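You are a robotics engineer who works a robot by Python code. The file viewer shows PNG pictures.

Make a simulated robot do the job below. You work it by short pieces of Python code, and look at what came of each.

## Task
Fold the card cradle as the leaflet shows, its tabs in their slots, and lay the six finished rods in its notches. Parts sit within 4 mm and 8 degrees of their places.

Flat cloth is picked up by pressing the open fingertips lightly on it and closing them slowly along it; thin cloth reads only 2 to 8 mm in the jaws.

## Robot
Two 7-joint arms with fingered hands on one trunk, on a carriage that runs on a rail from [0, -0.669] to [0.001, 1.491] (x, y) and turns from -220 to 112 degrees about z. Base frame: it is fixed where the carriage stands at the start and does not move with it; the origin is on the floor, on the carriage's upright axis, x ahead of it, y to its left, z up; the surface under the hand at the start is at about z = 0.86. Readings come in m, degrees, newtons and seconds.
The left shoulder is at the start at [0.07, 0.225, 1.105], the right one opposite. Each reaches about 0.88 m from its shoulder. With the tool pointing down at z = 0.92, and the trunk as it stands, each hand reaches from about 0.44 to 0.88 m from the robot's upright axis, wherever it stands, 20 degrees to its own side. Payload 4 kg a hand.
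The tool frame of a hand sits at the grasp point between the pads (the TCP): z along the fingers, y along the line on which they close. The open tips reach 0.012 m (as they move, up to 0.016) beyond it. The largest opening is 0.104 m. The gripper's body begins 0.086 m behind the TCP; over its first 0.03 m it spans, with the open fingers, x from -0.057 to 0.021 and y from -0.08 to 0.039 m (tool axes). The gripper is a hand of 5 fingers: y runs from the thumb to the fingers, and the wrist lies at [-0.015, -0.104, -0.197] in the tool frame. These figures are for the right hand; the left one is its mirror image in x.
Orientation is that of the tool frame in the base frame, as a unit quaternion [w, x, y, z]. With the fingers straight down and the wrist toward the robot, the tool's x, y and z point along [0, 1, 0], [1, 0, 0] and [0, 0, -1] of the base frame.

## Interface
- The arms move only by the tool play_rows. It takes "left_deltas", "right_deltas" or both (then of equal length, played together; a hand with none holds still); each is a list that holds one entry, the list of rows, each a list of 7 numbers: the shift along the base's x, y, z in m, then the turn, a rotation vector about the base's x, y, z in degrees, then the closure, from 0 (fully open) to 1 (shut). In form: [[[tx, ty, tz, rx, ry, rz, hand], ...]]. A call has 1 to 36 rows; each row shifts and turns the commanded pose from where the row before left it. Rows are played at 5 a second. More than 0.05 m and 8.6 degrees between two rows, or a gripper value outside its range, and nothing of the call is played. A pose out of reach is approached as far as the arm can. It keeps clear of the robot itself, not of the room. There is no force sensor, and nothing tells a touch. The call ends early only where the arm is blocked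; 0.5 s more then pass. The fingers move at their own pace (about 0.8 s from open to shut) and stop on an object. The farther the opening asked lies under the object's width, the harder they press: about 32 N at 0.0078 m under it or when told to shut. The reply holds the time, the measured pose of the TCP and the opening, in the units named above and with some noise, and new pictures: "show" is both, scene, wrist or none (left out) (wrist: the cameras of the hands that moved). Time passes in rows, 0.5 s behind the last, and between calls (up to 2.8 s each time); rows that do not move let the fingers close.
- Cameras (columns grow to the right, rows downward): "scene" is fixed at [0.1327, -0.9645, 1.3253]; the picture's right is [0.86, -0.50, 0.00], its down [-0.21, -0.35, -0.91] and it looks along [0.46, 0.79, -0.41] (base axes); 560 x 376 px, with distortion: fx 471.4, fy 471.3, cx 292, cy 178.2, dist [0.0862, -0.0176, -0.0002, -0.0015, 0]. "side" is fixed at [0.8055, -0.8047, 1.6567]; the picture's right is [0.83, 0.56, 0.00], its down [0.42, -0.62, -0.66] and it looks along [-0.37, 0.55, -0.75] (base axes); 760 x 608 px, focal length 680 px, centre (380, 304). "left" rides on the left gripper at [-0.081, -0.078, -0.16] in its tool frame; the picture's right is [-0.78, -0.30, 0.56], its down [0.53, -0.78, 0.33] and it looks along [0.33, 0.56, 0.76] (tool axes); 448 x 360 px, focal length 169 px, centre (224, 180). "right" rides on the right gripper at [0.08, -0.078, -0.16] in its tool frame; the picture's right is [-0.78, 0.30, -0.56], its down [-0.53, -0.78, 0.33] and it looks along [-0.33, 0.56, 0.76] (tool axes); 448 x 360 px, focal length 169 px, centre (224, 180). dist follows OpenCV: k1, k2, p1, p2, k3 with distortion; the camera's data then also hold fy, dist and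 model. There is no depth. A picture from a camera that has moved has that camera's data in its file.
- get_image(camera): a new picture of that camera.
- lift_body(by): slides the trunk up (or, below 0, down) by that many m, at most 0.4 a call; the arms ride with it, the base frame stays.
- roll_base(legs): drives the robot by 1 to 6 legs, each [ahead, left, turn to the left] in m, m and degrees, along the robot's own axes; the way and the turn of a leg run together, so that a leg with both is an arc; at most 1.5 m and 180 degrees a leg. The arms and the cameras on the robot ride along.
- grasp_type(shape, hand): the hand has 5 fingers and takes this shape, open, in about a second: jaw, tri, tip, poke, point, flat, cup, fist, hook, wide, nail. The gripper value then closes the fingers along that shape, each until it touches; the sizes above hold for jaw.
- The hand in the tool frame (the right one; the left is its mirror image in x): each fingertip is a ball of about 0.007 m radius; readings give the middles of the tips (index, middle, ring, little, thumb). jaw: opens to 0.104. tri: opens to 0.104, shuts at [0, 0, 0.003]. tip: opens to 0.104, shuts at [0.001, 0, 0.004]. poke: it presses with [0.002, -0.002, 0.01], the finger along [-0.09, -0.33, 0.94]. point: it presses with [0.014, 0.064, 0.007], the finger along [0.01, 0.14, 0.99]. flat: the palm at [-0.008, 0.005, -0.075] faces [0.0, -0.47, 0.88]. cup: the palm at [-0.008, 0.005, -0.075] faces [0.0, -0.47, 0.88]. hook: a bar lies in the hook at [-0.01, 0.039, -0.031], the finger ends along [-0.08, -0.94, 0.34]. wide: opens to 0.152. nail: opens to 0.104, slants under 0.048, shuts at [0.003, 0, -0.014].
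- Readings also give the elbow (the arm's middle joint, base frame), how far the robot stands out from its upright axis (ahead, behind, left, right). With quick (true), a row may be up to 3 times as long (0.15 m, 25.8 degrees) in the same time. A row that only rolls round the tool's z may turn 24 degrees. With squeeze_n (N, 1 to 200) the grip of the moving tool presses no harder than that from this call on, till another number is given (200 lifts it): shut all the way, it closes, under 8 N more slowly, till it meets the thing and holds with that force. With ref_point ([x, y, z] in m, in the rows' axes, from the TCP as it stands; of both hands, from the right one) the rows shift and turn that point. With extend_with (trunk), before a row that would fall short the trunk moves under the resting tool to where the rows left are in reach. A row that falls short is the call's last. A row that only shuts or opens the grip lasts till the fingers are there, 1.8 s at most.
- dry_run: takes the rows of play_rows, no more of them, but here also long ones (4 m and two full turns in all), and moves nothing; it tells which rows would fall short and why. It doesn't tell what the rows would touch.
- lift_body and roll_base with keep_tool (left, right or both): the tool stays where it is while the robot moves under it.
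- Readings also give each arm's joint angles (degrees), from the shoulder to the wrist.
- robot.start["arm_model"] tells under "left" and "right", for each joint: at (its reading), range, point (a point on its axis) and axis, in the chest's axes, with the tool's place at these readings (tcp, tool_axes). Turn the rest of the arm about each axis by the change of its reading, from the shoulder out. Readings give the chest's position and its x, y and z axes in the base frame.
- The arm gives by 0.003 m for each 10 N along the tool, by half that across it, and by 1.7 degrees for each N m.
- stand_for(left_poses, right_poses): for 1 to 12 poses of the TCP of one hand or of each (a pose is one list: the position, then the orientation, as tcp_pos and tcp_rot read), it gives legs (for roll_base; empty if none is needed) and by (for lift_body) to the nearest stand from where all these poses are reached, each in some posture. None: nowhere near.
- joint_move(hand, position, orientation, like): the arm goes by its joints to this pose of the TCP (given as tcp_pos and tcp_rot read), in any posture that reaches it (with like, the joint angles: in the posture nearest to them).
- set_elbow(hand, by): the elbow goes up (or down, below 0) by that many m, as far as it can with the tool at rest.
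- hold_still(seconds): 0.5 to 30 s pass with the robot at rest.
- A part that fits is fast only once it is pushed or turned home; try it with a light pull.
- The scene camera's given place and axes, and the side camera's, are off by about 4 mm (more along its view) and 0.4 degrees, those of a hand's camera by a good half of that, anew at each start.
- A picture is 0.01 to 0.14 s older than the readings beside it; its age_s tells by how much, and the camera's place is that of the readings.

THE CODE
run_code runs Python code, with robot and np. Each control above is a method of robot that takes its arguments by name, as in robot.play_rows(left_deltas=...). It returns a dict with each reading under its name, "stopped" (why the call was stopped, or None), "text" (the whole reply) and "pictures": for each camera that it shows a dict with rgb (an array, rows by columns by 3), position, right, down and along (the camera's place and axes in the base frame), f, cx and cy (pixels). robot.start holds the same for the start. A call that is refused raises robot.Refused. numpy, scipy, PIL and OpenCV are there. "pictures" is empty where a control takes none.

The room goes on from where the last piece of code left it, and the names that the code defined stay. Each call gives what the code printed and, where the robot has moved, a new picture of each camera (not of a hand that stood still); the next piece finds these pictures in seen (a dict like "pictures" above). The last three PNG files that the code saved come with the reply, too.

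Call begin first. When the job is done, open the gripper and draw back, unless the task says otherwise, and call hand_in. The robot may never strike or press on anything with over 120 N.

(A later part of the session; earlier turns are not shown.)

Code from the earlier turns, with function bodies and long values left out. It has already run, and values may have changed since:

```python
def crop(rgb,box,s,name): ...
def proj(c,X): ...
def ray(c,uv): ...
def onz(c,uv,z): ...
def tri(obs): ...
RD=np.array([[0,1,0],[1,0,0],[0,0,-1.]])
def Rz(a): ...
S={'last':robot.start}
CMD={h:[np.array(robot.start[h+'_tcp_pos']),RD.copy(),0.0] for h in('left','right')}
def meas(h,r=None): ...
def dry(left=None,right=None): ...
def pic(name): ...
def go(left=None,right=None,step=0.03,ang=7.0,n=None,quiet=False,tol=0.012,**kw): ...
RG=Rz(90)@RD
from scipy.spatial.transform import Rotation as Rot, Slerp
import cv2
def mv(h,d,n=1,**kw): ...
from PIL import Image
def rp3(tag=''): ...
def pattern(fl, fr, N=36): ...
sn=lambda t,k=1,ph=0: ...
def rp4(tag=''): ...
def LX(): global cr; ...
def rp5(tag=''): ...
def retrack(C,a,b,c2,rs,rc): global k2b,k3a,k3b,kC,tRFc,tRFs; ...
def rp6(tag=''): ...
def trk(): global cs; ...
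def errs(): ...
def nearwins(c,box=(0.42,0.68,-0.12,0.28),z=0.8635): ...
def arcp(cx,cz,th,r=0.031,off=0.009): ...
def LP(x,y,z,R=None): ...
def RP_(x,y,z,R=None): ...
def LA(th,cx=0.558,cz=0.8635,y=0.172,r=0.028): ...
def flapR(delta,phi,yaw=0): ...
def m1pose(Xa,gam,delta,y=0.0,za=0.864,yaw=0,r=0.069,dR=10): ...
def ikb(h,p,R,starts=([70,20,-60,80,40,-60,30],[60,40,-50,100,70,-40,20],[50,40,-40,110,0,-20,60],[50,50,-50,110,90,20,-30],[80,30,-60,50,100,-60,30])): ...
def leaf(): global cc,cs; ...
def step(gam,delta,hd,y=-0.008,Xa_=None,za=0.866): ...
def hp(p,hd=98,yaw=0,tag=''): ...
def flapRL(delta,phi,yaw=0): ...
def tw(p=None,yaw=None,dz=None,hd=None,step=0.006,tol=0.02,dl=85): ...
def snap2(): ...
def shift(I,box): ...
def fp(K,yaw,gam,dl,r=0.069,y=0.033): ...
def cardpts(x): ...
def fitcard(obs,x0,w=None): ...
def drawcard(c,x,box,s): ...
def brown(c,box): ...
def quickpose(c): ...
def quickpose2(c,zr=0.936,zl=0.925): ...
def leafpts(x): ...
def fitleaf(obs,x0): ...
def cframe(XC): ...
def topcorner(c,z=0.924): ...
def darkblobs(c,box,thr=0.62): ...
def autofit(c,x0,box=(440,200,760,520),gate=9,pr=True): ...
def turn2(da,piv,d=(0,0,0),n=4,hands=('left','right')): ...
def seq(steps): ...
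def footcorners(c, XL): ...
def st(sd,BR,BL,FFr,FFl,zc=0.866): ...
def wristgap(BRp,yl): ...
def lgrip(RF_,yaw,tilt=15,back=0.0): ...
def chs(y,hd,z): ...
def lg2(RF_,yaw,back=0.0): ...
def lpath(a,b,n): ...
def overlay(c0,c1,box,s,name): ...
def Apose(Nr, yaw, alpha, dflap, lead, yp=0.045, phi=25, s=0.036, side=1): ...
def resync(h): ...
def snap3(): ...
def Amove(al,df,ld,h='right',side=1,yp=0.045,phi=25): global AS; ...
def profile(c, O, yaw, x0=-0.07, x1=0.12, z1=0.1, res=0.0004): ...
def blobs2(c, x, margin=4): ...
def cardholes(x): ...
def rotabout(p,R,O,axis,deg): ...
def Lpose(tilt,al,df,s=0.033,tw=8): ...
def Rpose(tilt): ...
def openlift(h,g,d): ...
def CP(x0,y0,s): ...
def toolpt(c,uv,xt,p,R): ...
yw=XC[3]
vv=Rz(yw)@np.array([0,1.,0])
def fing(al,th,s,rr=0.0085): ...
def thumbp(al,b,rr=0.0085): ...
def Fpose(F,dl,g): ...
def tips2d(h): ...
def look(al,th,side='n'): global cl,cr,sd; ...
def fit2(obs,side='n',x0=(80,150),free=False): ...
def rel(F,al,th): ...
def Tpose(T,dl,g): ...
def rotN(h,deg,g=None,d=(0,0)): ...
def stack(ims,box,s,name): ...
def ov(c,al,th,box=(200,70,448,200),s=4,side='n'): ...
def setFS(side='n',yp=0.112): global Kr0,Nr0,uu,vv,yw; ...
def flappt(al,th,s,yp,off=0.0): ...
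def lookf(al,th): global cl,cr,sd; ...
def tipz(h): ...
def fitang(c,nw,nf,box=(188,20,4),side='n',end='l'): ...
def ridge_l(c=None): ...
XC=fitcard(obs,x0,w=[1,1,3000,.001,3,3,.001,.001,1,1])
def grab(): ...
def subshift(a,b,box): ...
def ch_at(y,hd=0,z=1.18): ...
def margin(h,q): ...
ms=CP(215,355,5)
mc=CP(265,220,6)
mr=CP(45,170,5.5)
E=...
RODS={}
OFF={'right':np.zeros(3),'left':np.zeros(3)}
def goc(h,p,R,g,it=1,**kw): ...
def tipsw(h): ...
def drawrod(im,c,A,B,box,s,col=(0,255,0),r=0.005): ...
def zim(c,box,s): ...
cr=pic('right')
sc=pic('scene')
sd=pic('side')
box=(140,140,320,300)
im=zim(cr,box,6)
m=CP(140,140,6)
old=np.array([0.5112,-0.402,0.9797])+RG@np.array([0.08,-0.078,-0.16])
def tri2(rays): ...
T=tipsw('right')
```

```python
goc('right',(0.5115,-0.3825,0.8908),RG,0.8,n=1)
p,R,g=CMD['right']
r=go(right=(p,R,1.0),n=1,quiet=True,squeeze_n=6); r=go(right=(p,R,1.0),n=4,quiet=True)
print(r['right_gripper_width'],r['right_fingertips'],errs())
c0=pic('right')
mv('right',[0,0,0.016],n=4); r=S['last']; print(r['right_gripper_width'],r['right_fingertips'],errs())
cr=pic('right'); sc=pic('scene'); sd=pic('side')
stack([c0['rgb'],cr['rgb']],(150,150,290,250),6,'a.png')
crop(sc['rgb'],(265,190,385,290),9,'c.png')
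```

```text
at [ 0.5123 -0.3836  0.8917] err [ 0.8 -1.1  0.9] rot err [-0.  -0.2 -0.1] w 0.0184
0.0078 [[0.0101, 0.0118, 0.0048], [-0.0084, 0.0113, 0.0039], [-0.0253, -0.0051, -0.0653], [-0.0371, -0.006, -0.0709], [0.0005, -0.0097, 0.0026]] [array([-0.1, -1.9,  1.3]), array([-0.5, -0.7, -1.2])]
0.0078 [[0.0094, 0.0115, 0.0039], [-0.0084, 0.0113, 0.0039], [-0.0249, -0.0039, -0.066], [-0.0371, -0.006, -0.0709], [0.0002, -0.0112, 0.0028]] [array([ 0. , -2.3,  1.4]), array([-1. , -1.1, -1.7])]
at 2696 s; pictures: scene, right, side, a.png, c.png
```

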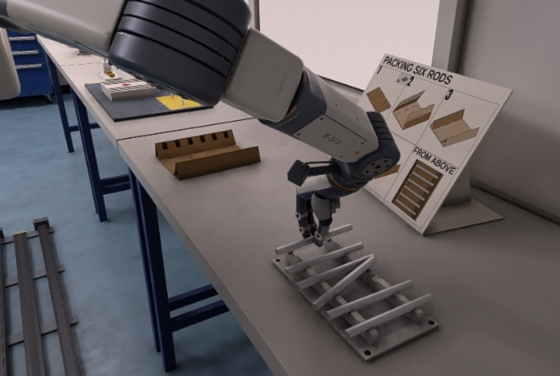

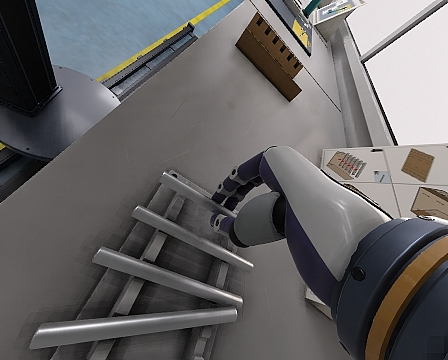

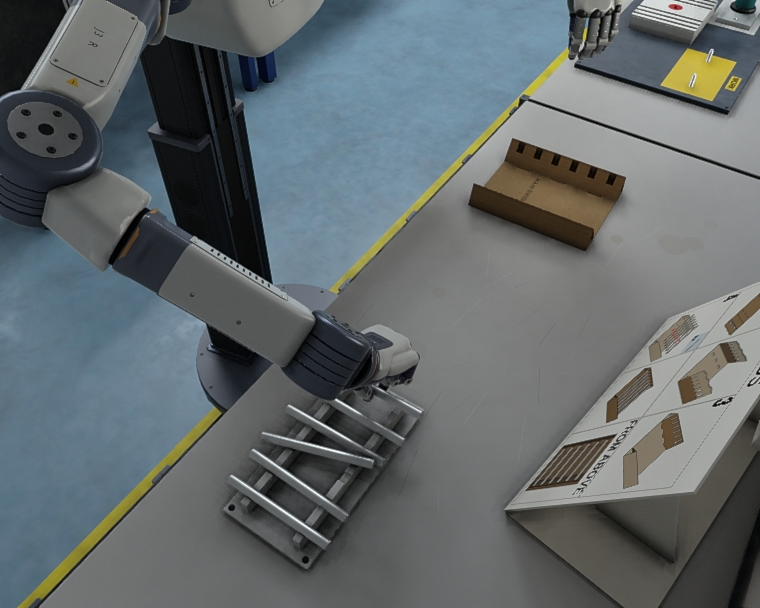

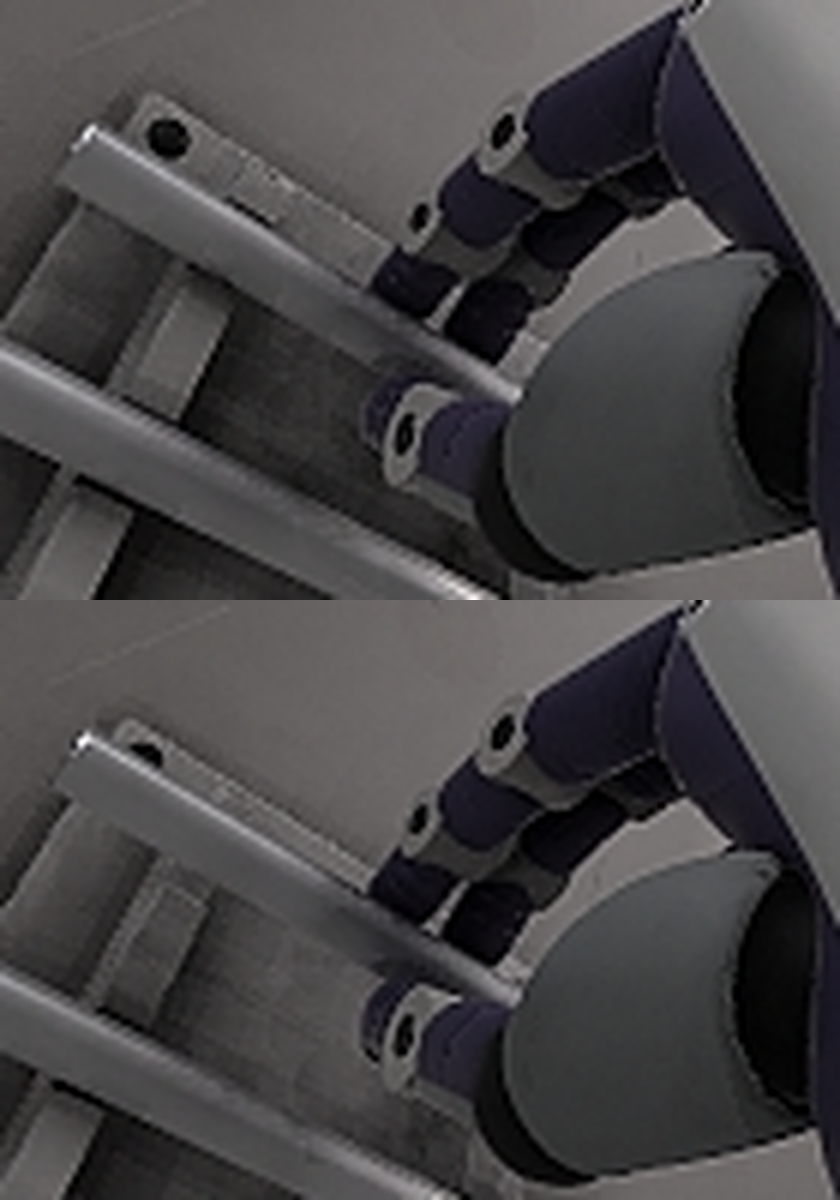

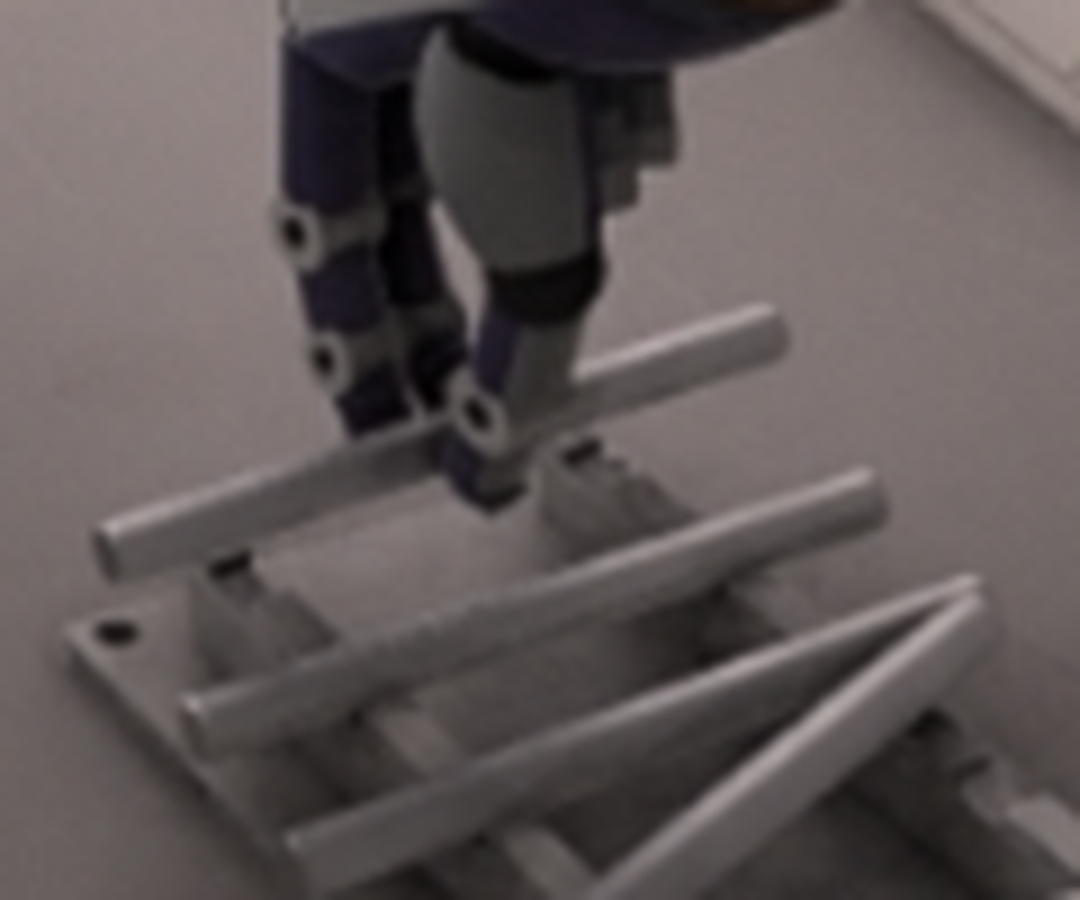

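```python
a0=pic('right')
for k in range(3):
    r=S['last']=robot.hold_still(seconds=8); a1=pic('right'); print(r['right_gripper_width'],[r['right_fingertips'][i] for i in (0,1,4)],subshift(a0['rgb'],a1['rgb'],(156,166,178,190)))
stack([a0['rgb'],a1['rgb']],(150,150,290,250),6,'a.png')
```

```text
0.0081 [[0.0094, 0.0115, 0.0039], [-0.0084, 0.0113, 0.0039], [-0.0007, -0.0125, 0.0029]] [-0.6600000262260437, 0.7900000214576721]
0.0065 [[0.0094, 0.0115, 0.0039], [-0.008, 0.0117, 0.0058], [-0.0001, -0.0114, 0.0033]] [-0.4000000059604645, 0.8299999833106995]
0.0084 [[0.0077, 0.0115, 0.0035], [-0.0096, 0.0112, 0.0042], [0.0009, -0.01, 0.0031]] [1.8799999952316284, -2.9600000381469727]
at 2720 s; pictures: scene, side, a.png
```

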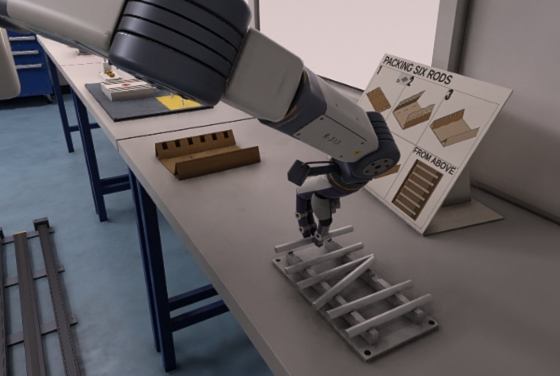

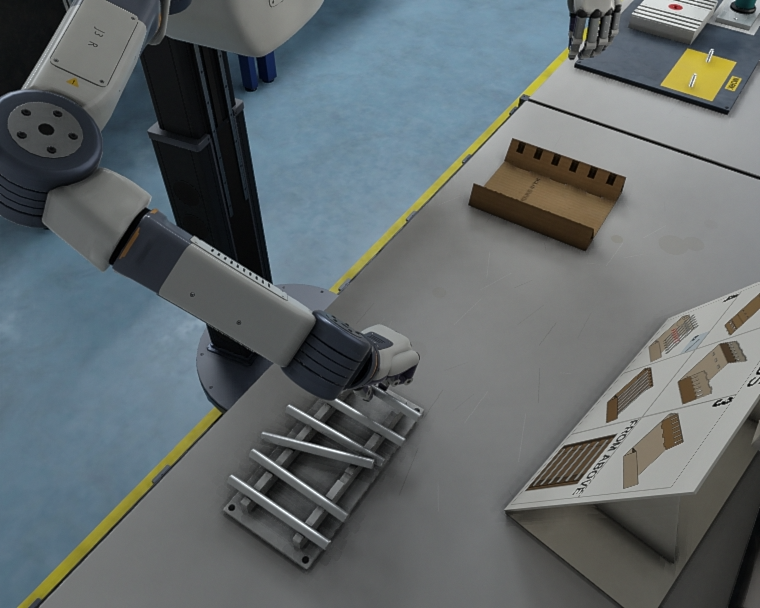

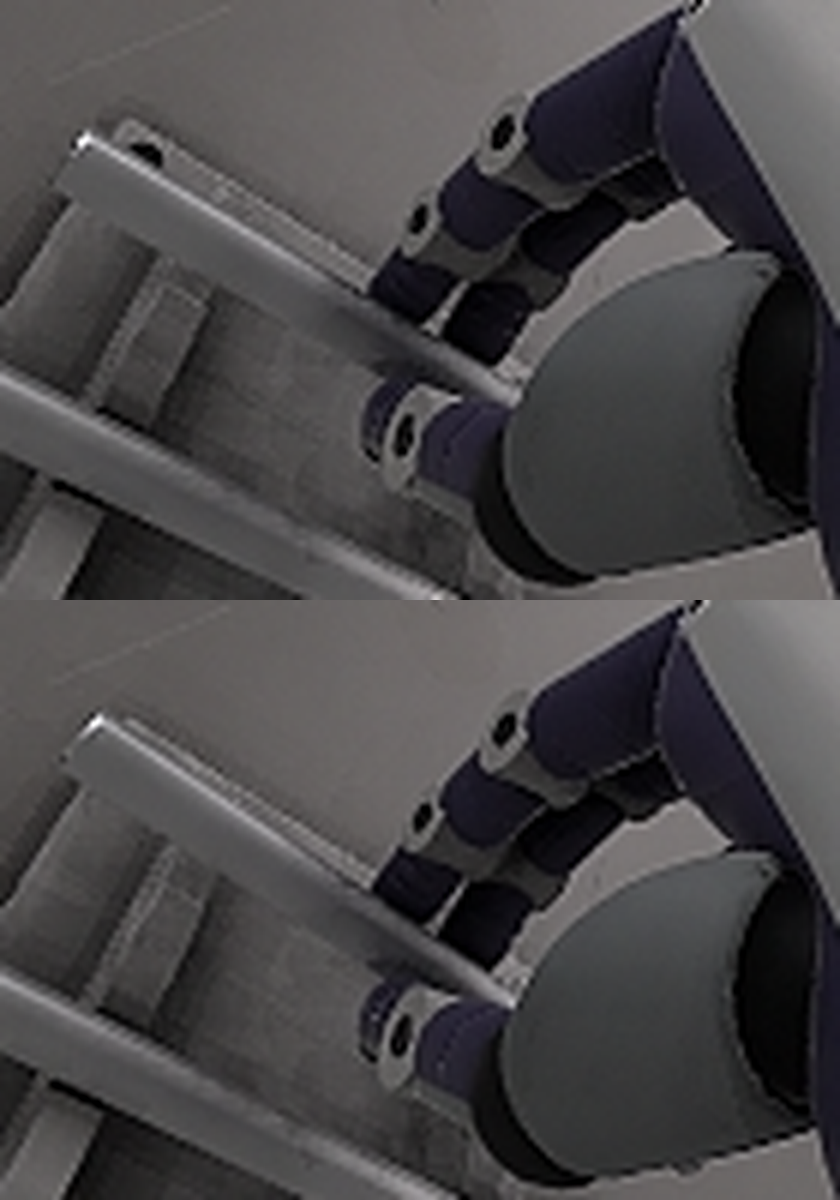

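```python
mv('right',[0,0,-0.009],n=3)
def endpx(c,ref,box=(156,164,178,190)):
    # bright glint at the rod's end
    g=cv2.cvtColor(c['rgb'],cv2.COLOR_RGB2GRAY).astype(float)[box[1]:box[3],box[0]:box[2]]
    w=np.clip(g-(g.max()-50),0,None); yy_,xx_=np.mgrid[box[1]:box[3],box[0]:box[2]]
    return np.round([(w*xx_).sum()/w.sum(),(w*yy_).sum()/w.sum()],1).tolist()
for k in range(10):
    r=S['last']=robot.hold_still(seconds=0.7); a1=pic('right'); print(r['time_s'],r['right_gripper_width'],[r['right_fingertips'][i] for i in (0,1,4)],endpx(a1,None))
```

```text
2721.5 0.0067 [[0.0084, 0.011, 0.0035], [-0.0096, 0.0112, 0.0042], [0.0002, -0.0121, 0.0032]] [163.3, 173.4]
2722.2 0.0067 [[0.0084, 0.011, 0.0035], [-0.0096, 0.0112, 0.0042], [0.0002, -0.0121, 0.0032]] [163.0, 173.2]
2722.9 0.0067 [[0.0084, 0.011, 0.0035], [-0.009, 0.0114, 0.0039], [0.0, -0.011, 0.0037]] [163.4, 173.7]
2723.6 0.0068 [[0.0084, 0.011, 0.0035], [-0.009, 0.0114, 0.0039], [0.0, -0.011, 0.0037]] [162.0, 176.0]
2724.3 0.0074 [[0.0084, 0.011, 0.0035], [-0.0082, 0.0116, 0.0042], [0.0, -0.011, 0.0037]] [161.9, 175.3]
2725.0 0.0074 [[0.0084, 0.011, 0.0035], [-0.0082, 0.0116, 0.0042], [0.0, -0.011, 0.0037]] [161.9, 175.1]
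2725.7 0.0074 [[0.0084, 0.011, 0.0035], [-0.0082, 0.0116, 0.0042], [0.0, -0.011, 0.0037]] [161.7, 175.2]
2726.4 0.0074 [[0.0084, 0.011, 0.0035], [-0.0082, 0.0116, 0.0042], [0.0, -0.011, 0.0037]] [161.8, 175.1]
2727.1 0.008 [[0.0084, 0.011, 0.0035], [-0.0092, 0.012, 0.0038], [0.0, -0.011, 0.0037]] [162.8, 174.2]
2727.8 0.0082 [[0.0084, 0.011, 0.0035], [-0.0092, 0.012, 0.0038], [0.0, -0.011, 0.0037]] [163.0, 173.9]
at 2728 s; pictures: scene, right, side
```

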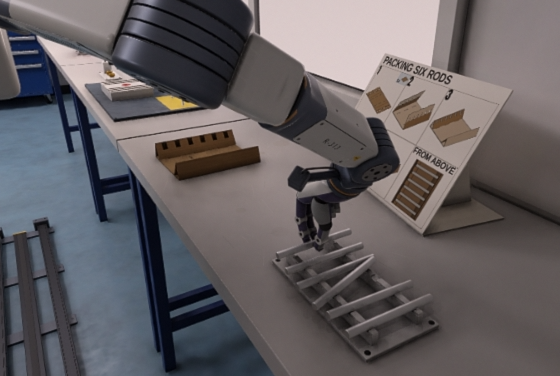

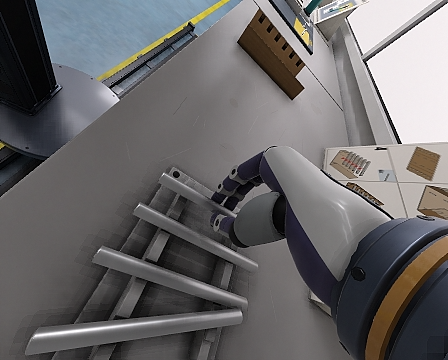

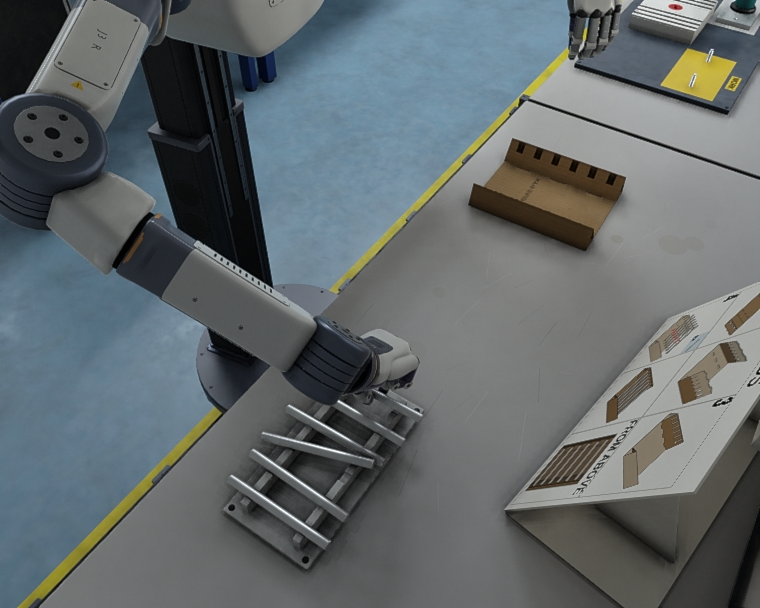

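```python
def notch(i,z=0.8628+0.0284):
    q=cardpts(XC); c=(q['Kr']+q['Nr'])/2+vv*(0.023+0.035*i); c[2]=z; return c
RC=Rz(yw-90)@RD
print(np.round([notch(i) for i in range(6)],4))
mv('right',[0,0,0.06],n=5)
tg=notch(0)+[0,0,0.06]
dry(right=(tg,RC,1.0))
```

```text
[[0.6093 0.1564 0.8912]
 [0.5743 0.1558 0.8912]
 [0.5393 0.1552 0.8912]
 [0.5043 0.1546 0.8912]
 [0.4693 0.154  0.8912]
 [0.4343 0.1534 0.8912]]
every row is in reach
right fingertips at the last pose, as now bent (base frame): [[0.62, 0.164, 0.947], [0.621, 0.146, 0.947], [0.605, 0.13, 1.017], [0.604, 0.118, 1.022], [0.598, 0.155, 0.948]]
at 2729 s; pictures: scene, right, side
```

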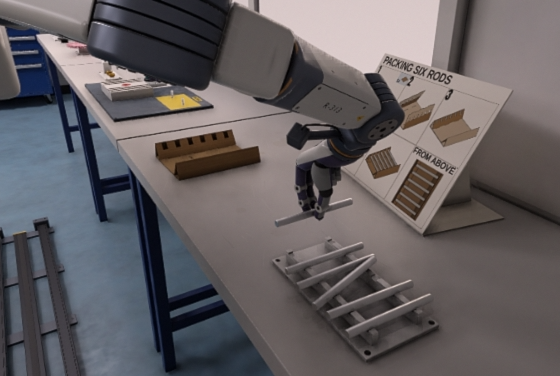

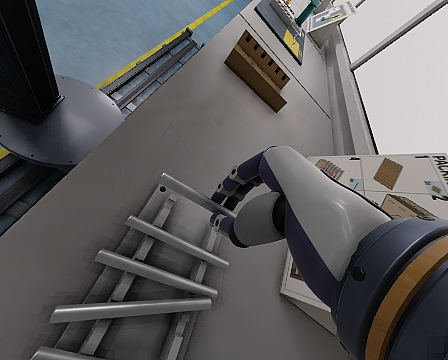

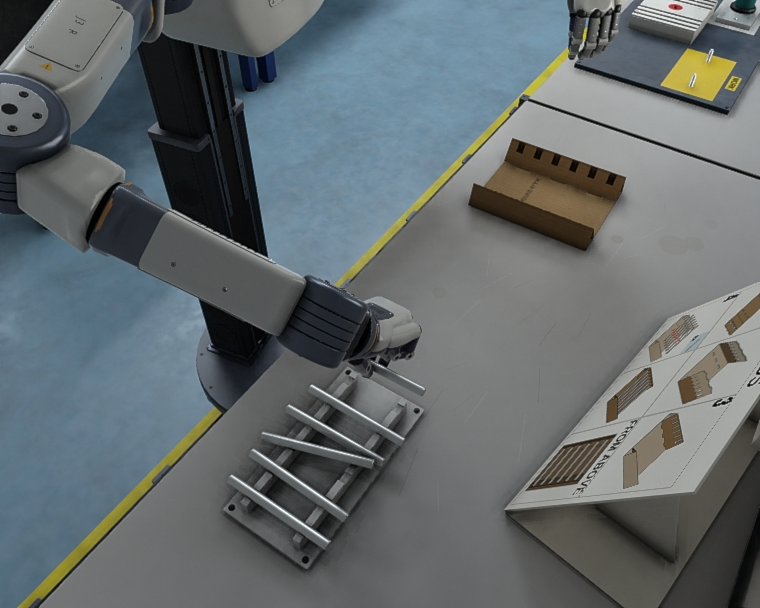

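```python
go(right=((0.55,-0.08,0.955),RC,1.0),step=0.025,ang=4,quiet=True)
go(left=((0.53,0.335,0.94),Rz(-55)@RD,0.9),quiet=True)
goc('right',notch(0)+[0,0,0.04],RC,1.0,step=0.02)
r=S['last']; print(r['right_gripper_width'],r['right_fingertips'],r['right_joint angles'])
cr=pic('right'); sc=pic('scene'); sd=pic('side'); cl=pic('left')
Image.fromarray(drawcard(cr,XC,(90,100,330,340),4.5)).save('a.png')
crop(sd['rgb'],(520,110,680,270),6,'b.png')
Image.fromarray(drawcard(cl,XC,(170,40,350,220),6)).save('c.png')
```

```text
at [0.6076 0.1554 0.93  ] err [-1.7 -1.  -1.2] rot err [0.  0.  0.1] w 0.0079
0.0079 [[0.0084, 0.011, 0.0035], [-0.0092, 0.012, 0.0038], [-0.0249, -0.0039, -0.066], [-0.0371, -0.006, -0.0709], [0.0, -0.011, 0.0037]] [68.0, -2.2, -90.3, 62.3, 32.6, -73.6, 84.2]
at 2740 s; pictures: scene, right, left, side, a.png, b.png, c.png
```

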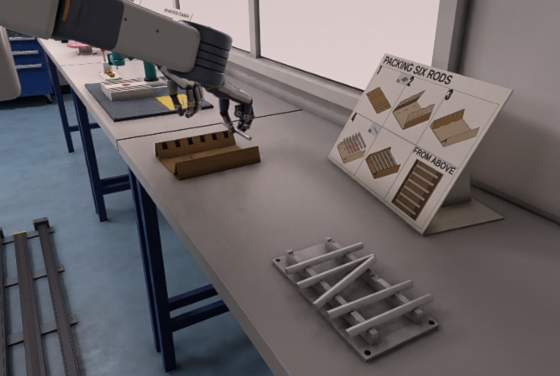

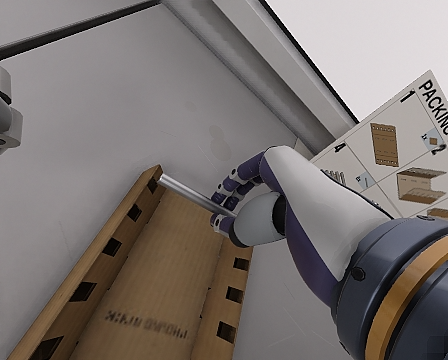

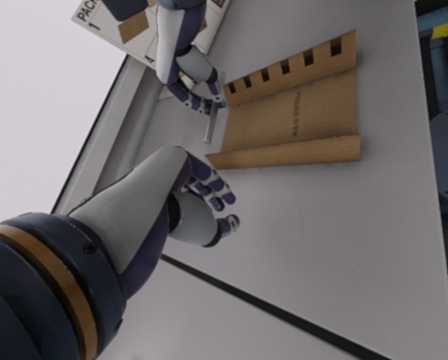

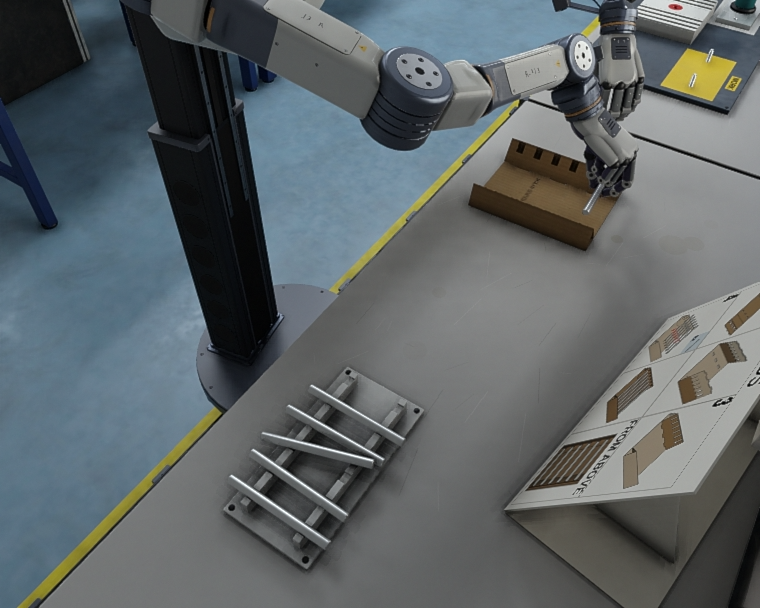

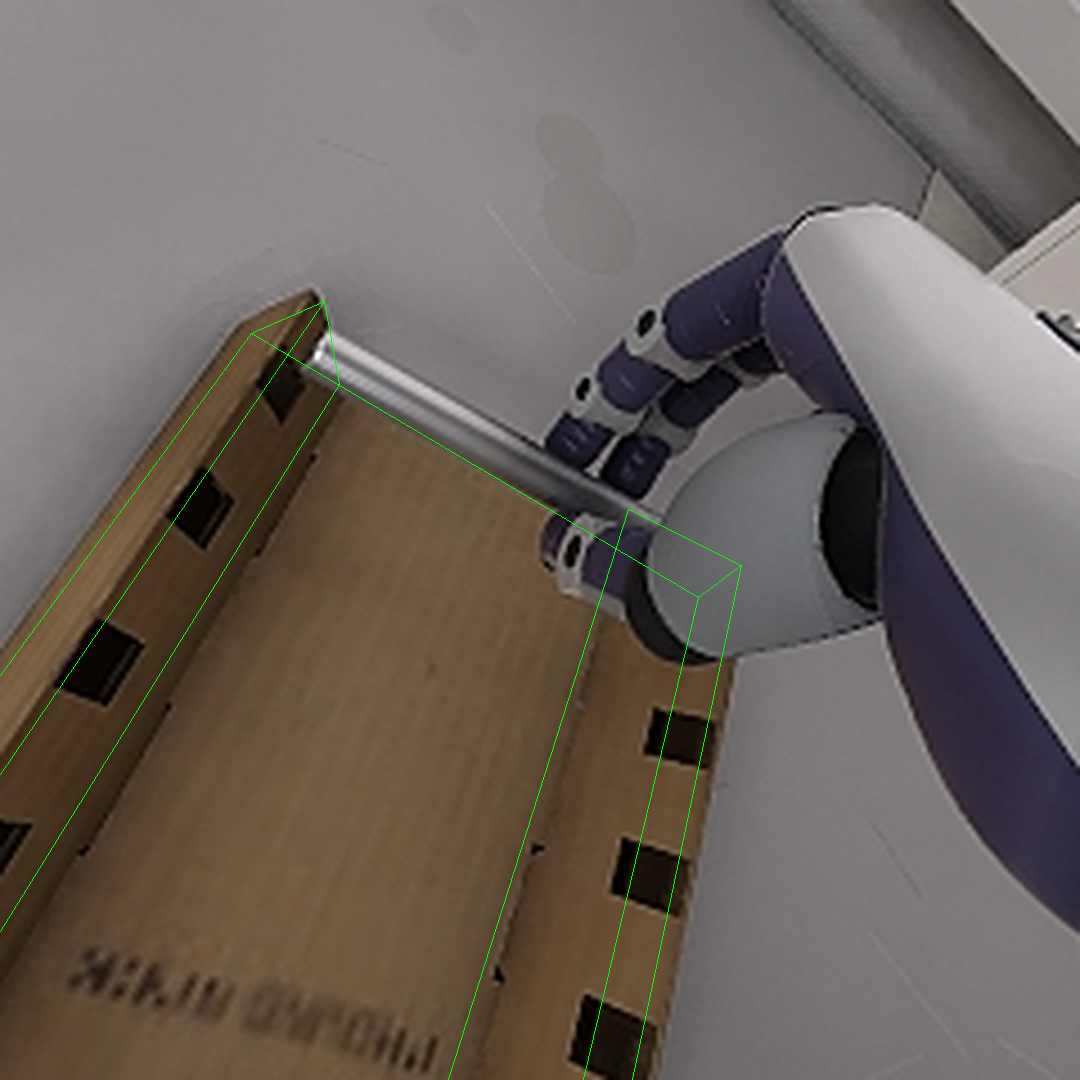

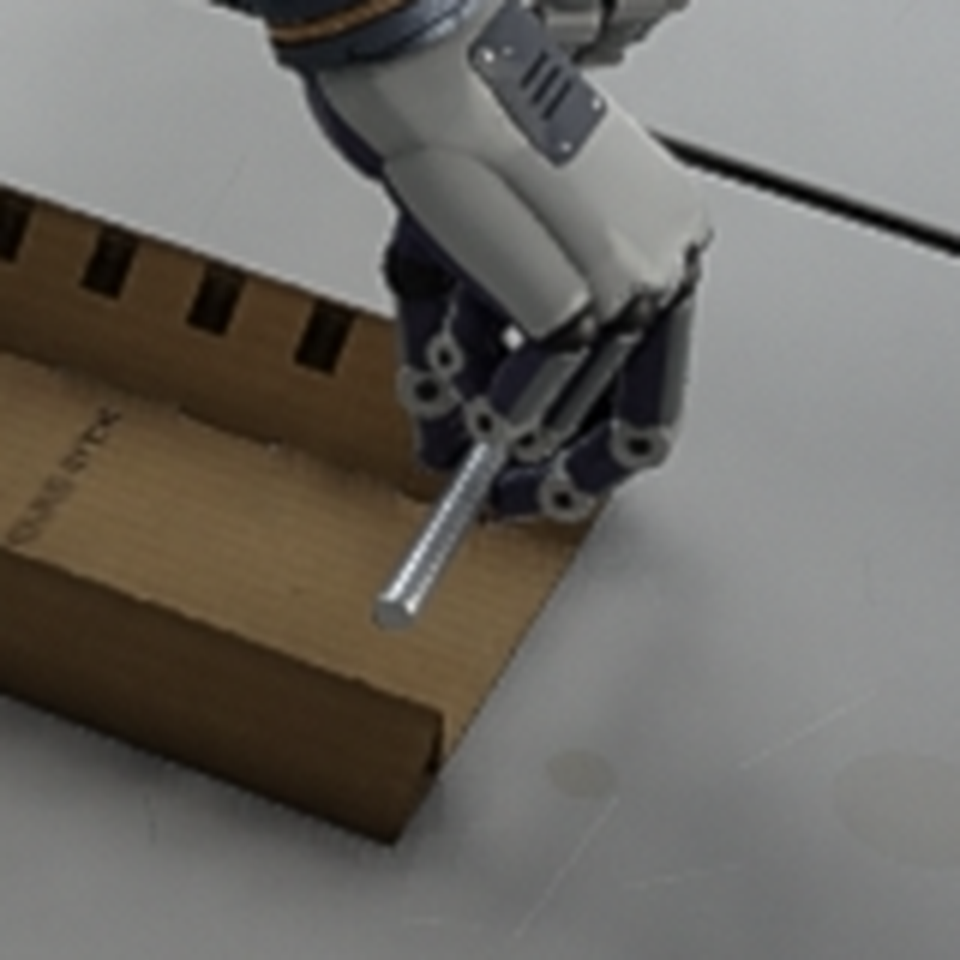

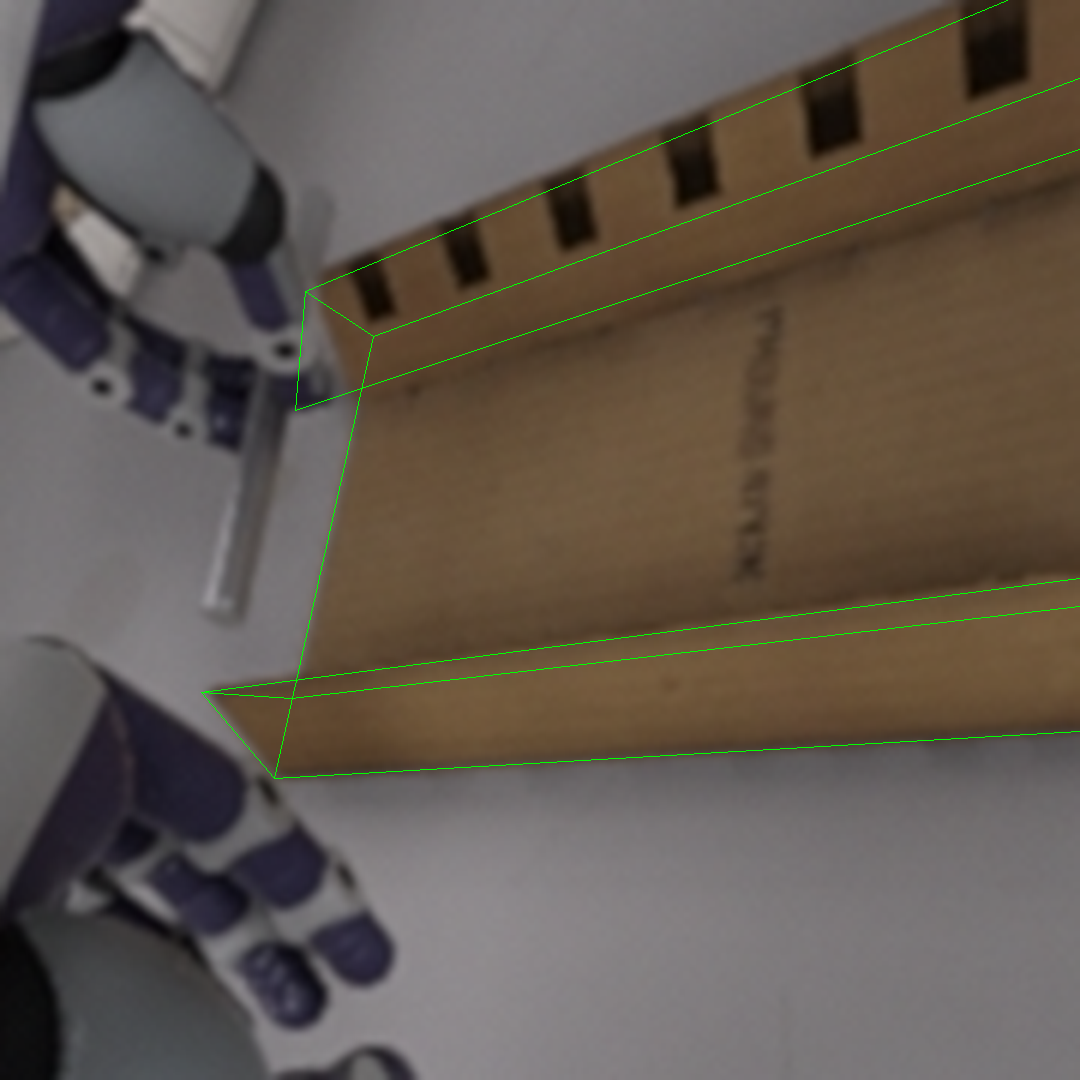

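```python
def lobs(i,z=0.915,y=0.34):
    return (np.array([notch(i)[0]+0.111-0.003,y,z]),Rz(-55)@RD,0.9)
dry(right=(notch(5)+[0,0,0.04],RC,1.0),left=lobs(5))
go(left=lobs(5),quiet=True)
goc('right',notch(5)+[0,0,0.035],RC,1.0,step=0.02)
r=S['last']; print(r['right_gripper_width'],r['right_fingertips'],r['right_joint angles'])
XC[6:10]=[105.5,135.5,105.5,135.5]
cr=pic('right'); sc=pic('scene'); sd=pic('side'); cl=pic('left'); print(cl['position'],cr['position'])
crop(cr['rgb'],(120,40,360,280),4.5,'a.png')
crop(sd['rgb'],(440,90,640,260),5,'b.png')
crop(cl['rgb'],(200,20,360,200),6,'c.png')
```

```text
every row is in reach
left fingertips at the last pose, as now bent (base frame): [[0.544, 0.326, 0.911], [0.558, 0.336, 0.911], [0.572, 0.345, 0.915], [0.585, 0.353, 0.927], [0.535, 0.35, 0.912]]
right fingertips at the last pose, as now bent (base frame): [[0.444, 0.161, 0.927], [0.445, 0.143, 0.927], [0.429, 0.127, 0.997], [0.427, 0.115, 1.002], [0.422, 0.152, 0.928]]
at [0.4353 0.1526 0.9244] err [ 1.  -0.8 -1.8] rot err [0.  0.  0.1] w 0.0079
0.0079 [[0.0084, 0.011, 0.0035], [-0.0092, 0.012, 0.0038], [-0.0249, -0.0039, -0.066], [-0.0371, -0.006, -0.0709], [0.0, -0.011, 0.0037]] [61.7, -0.3, -95.8, 92.4, 25.6, -95.5, 103.8]
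[0.4294 0.3562 1.0752] [0.3568 0.2315 1.085 ]
at 2743 s; pictures: scene, right, left, side, a.png, b.png, c.png
```

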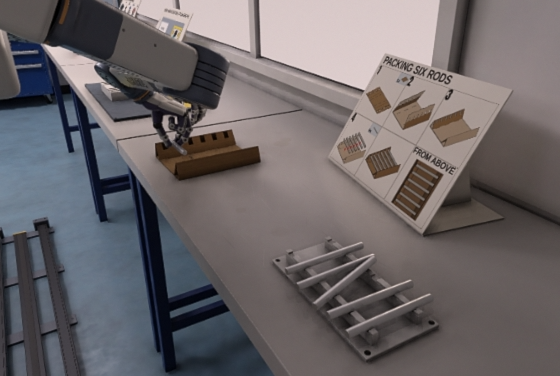

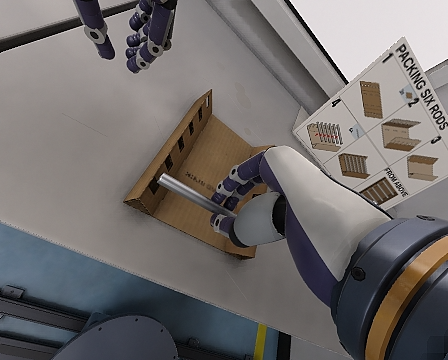

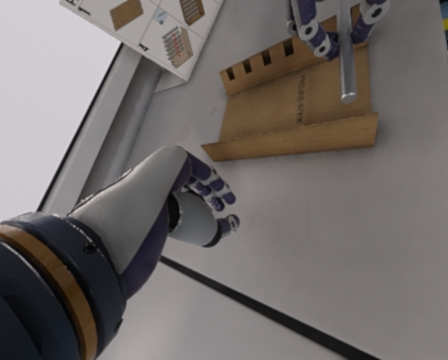

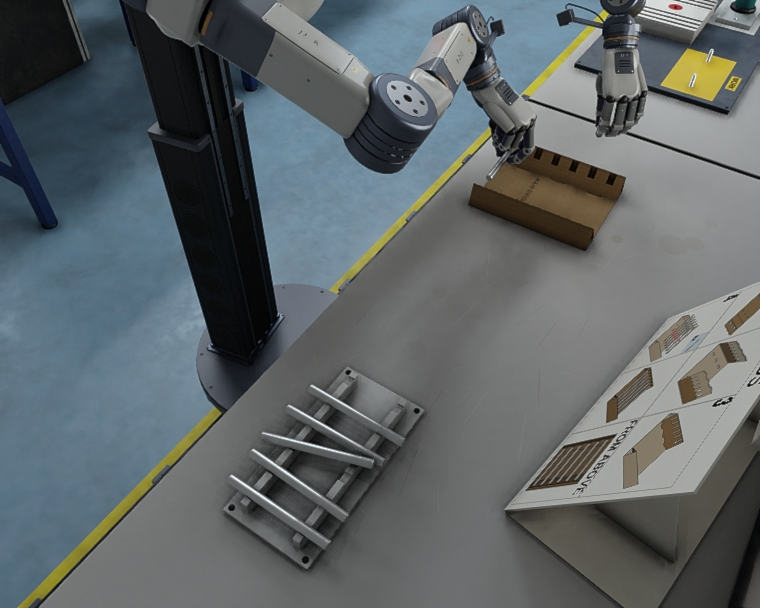

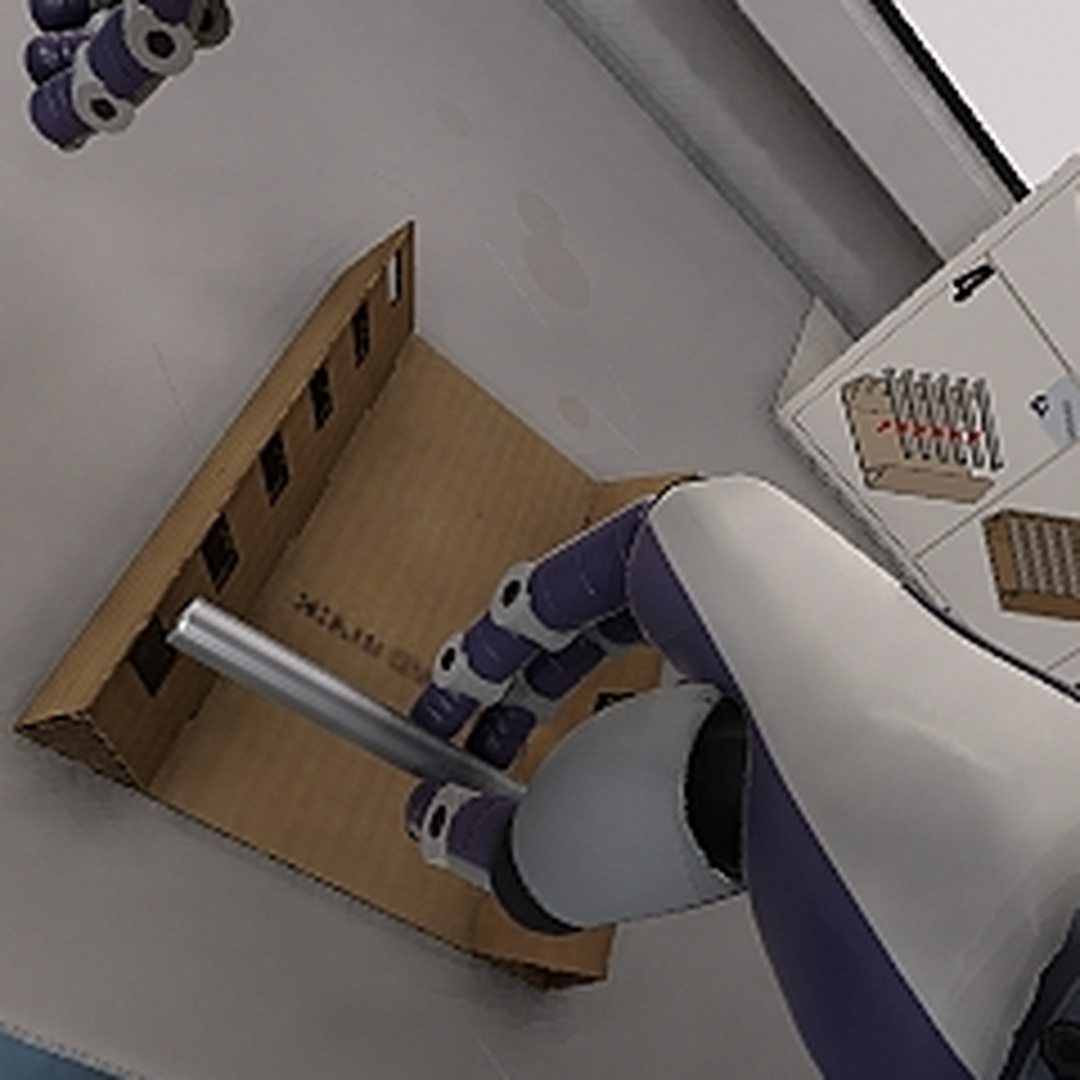

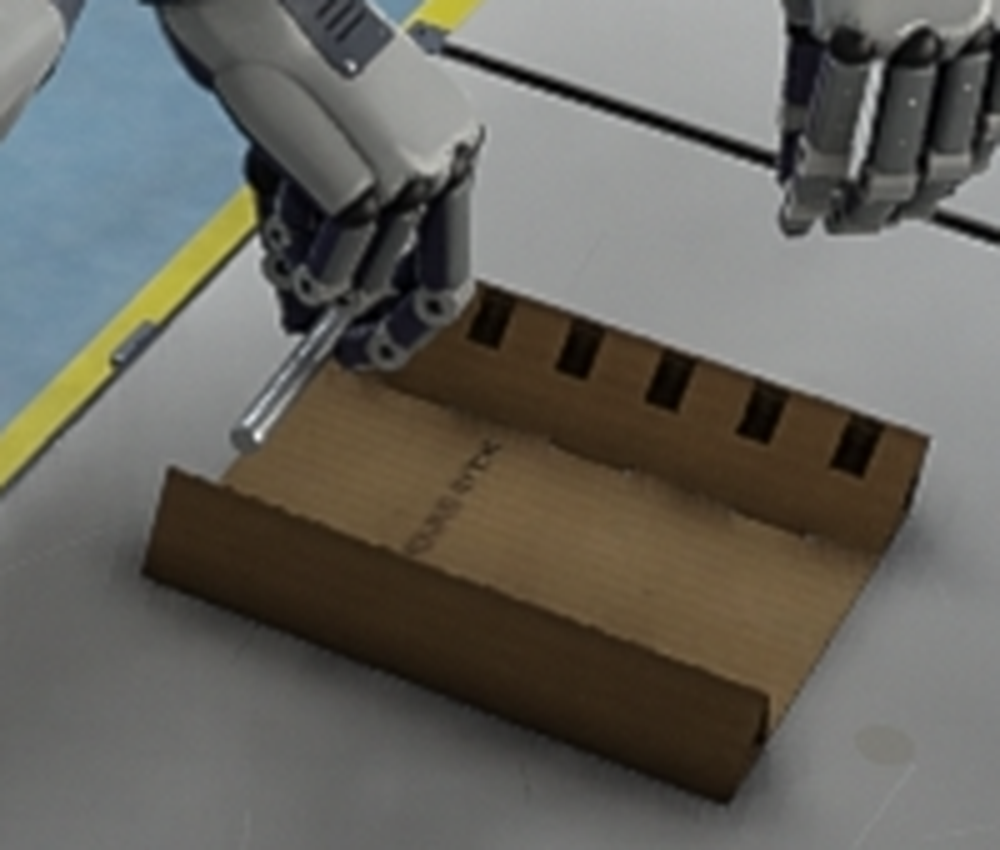

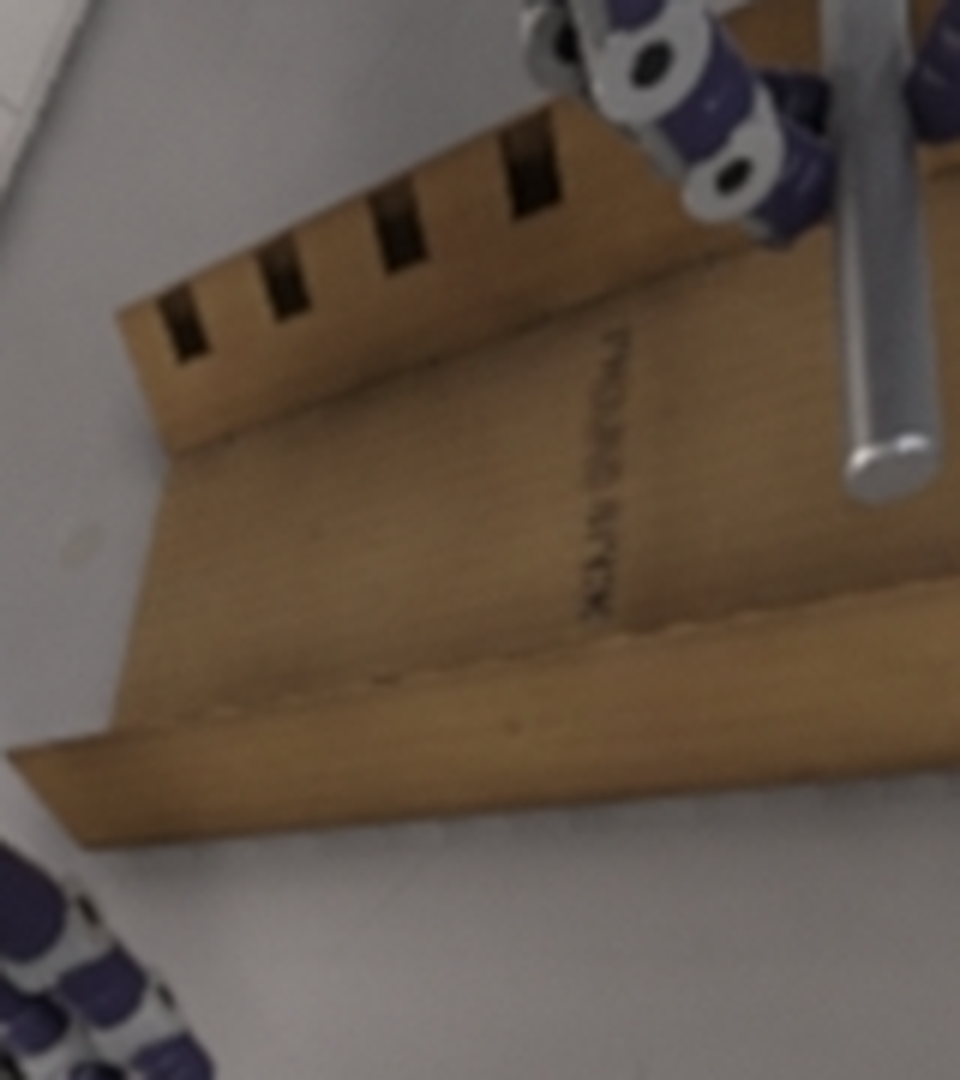

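```python
def lobs(i,z=1.085,y=0.375,yawd=-75):
    R=Rz(yawd)@RD
    return (np.array([notch(i)[0]-0.004,y,z])-R@np.array([-0.081,-0.078,-0.16]),R,0.9)
print(lobs(5)[0])
go(left=lobs(5),quiet=True)
goc('right',notch(5)+[0,0,0.03],RC,1.0,step=0.02)
cr=pic('right'); sc=pic('scene'); sd=pic('side'); cl=pic('left'); print(cl['position'],cr['position'])
crop(cr['rgb'],(115,80,285,270),6,'a.png')
crop(sd['rgb'],(460,130,635,260),6.5,'b.png')
crop(cl['rgb'],(150,10,340,160),6,'c.png')
```

```text
[0.52871727 0.32062213 0.925     ]
at [0.4341 0.1526 0.9215] err [-0.2 -0.8  0.3] rot err [0.  0.  0.1] w 0.0079
[0.4298 0.3721 1.0859] [0.3562 0.2313 1.0794]
at 2745 s; pictures: scene, right, left, side, a.png, b.png, c.png
```

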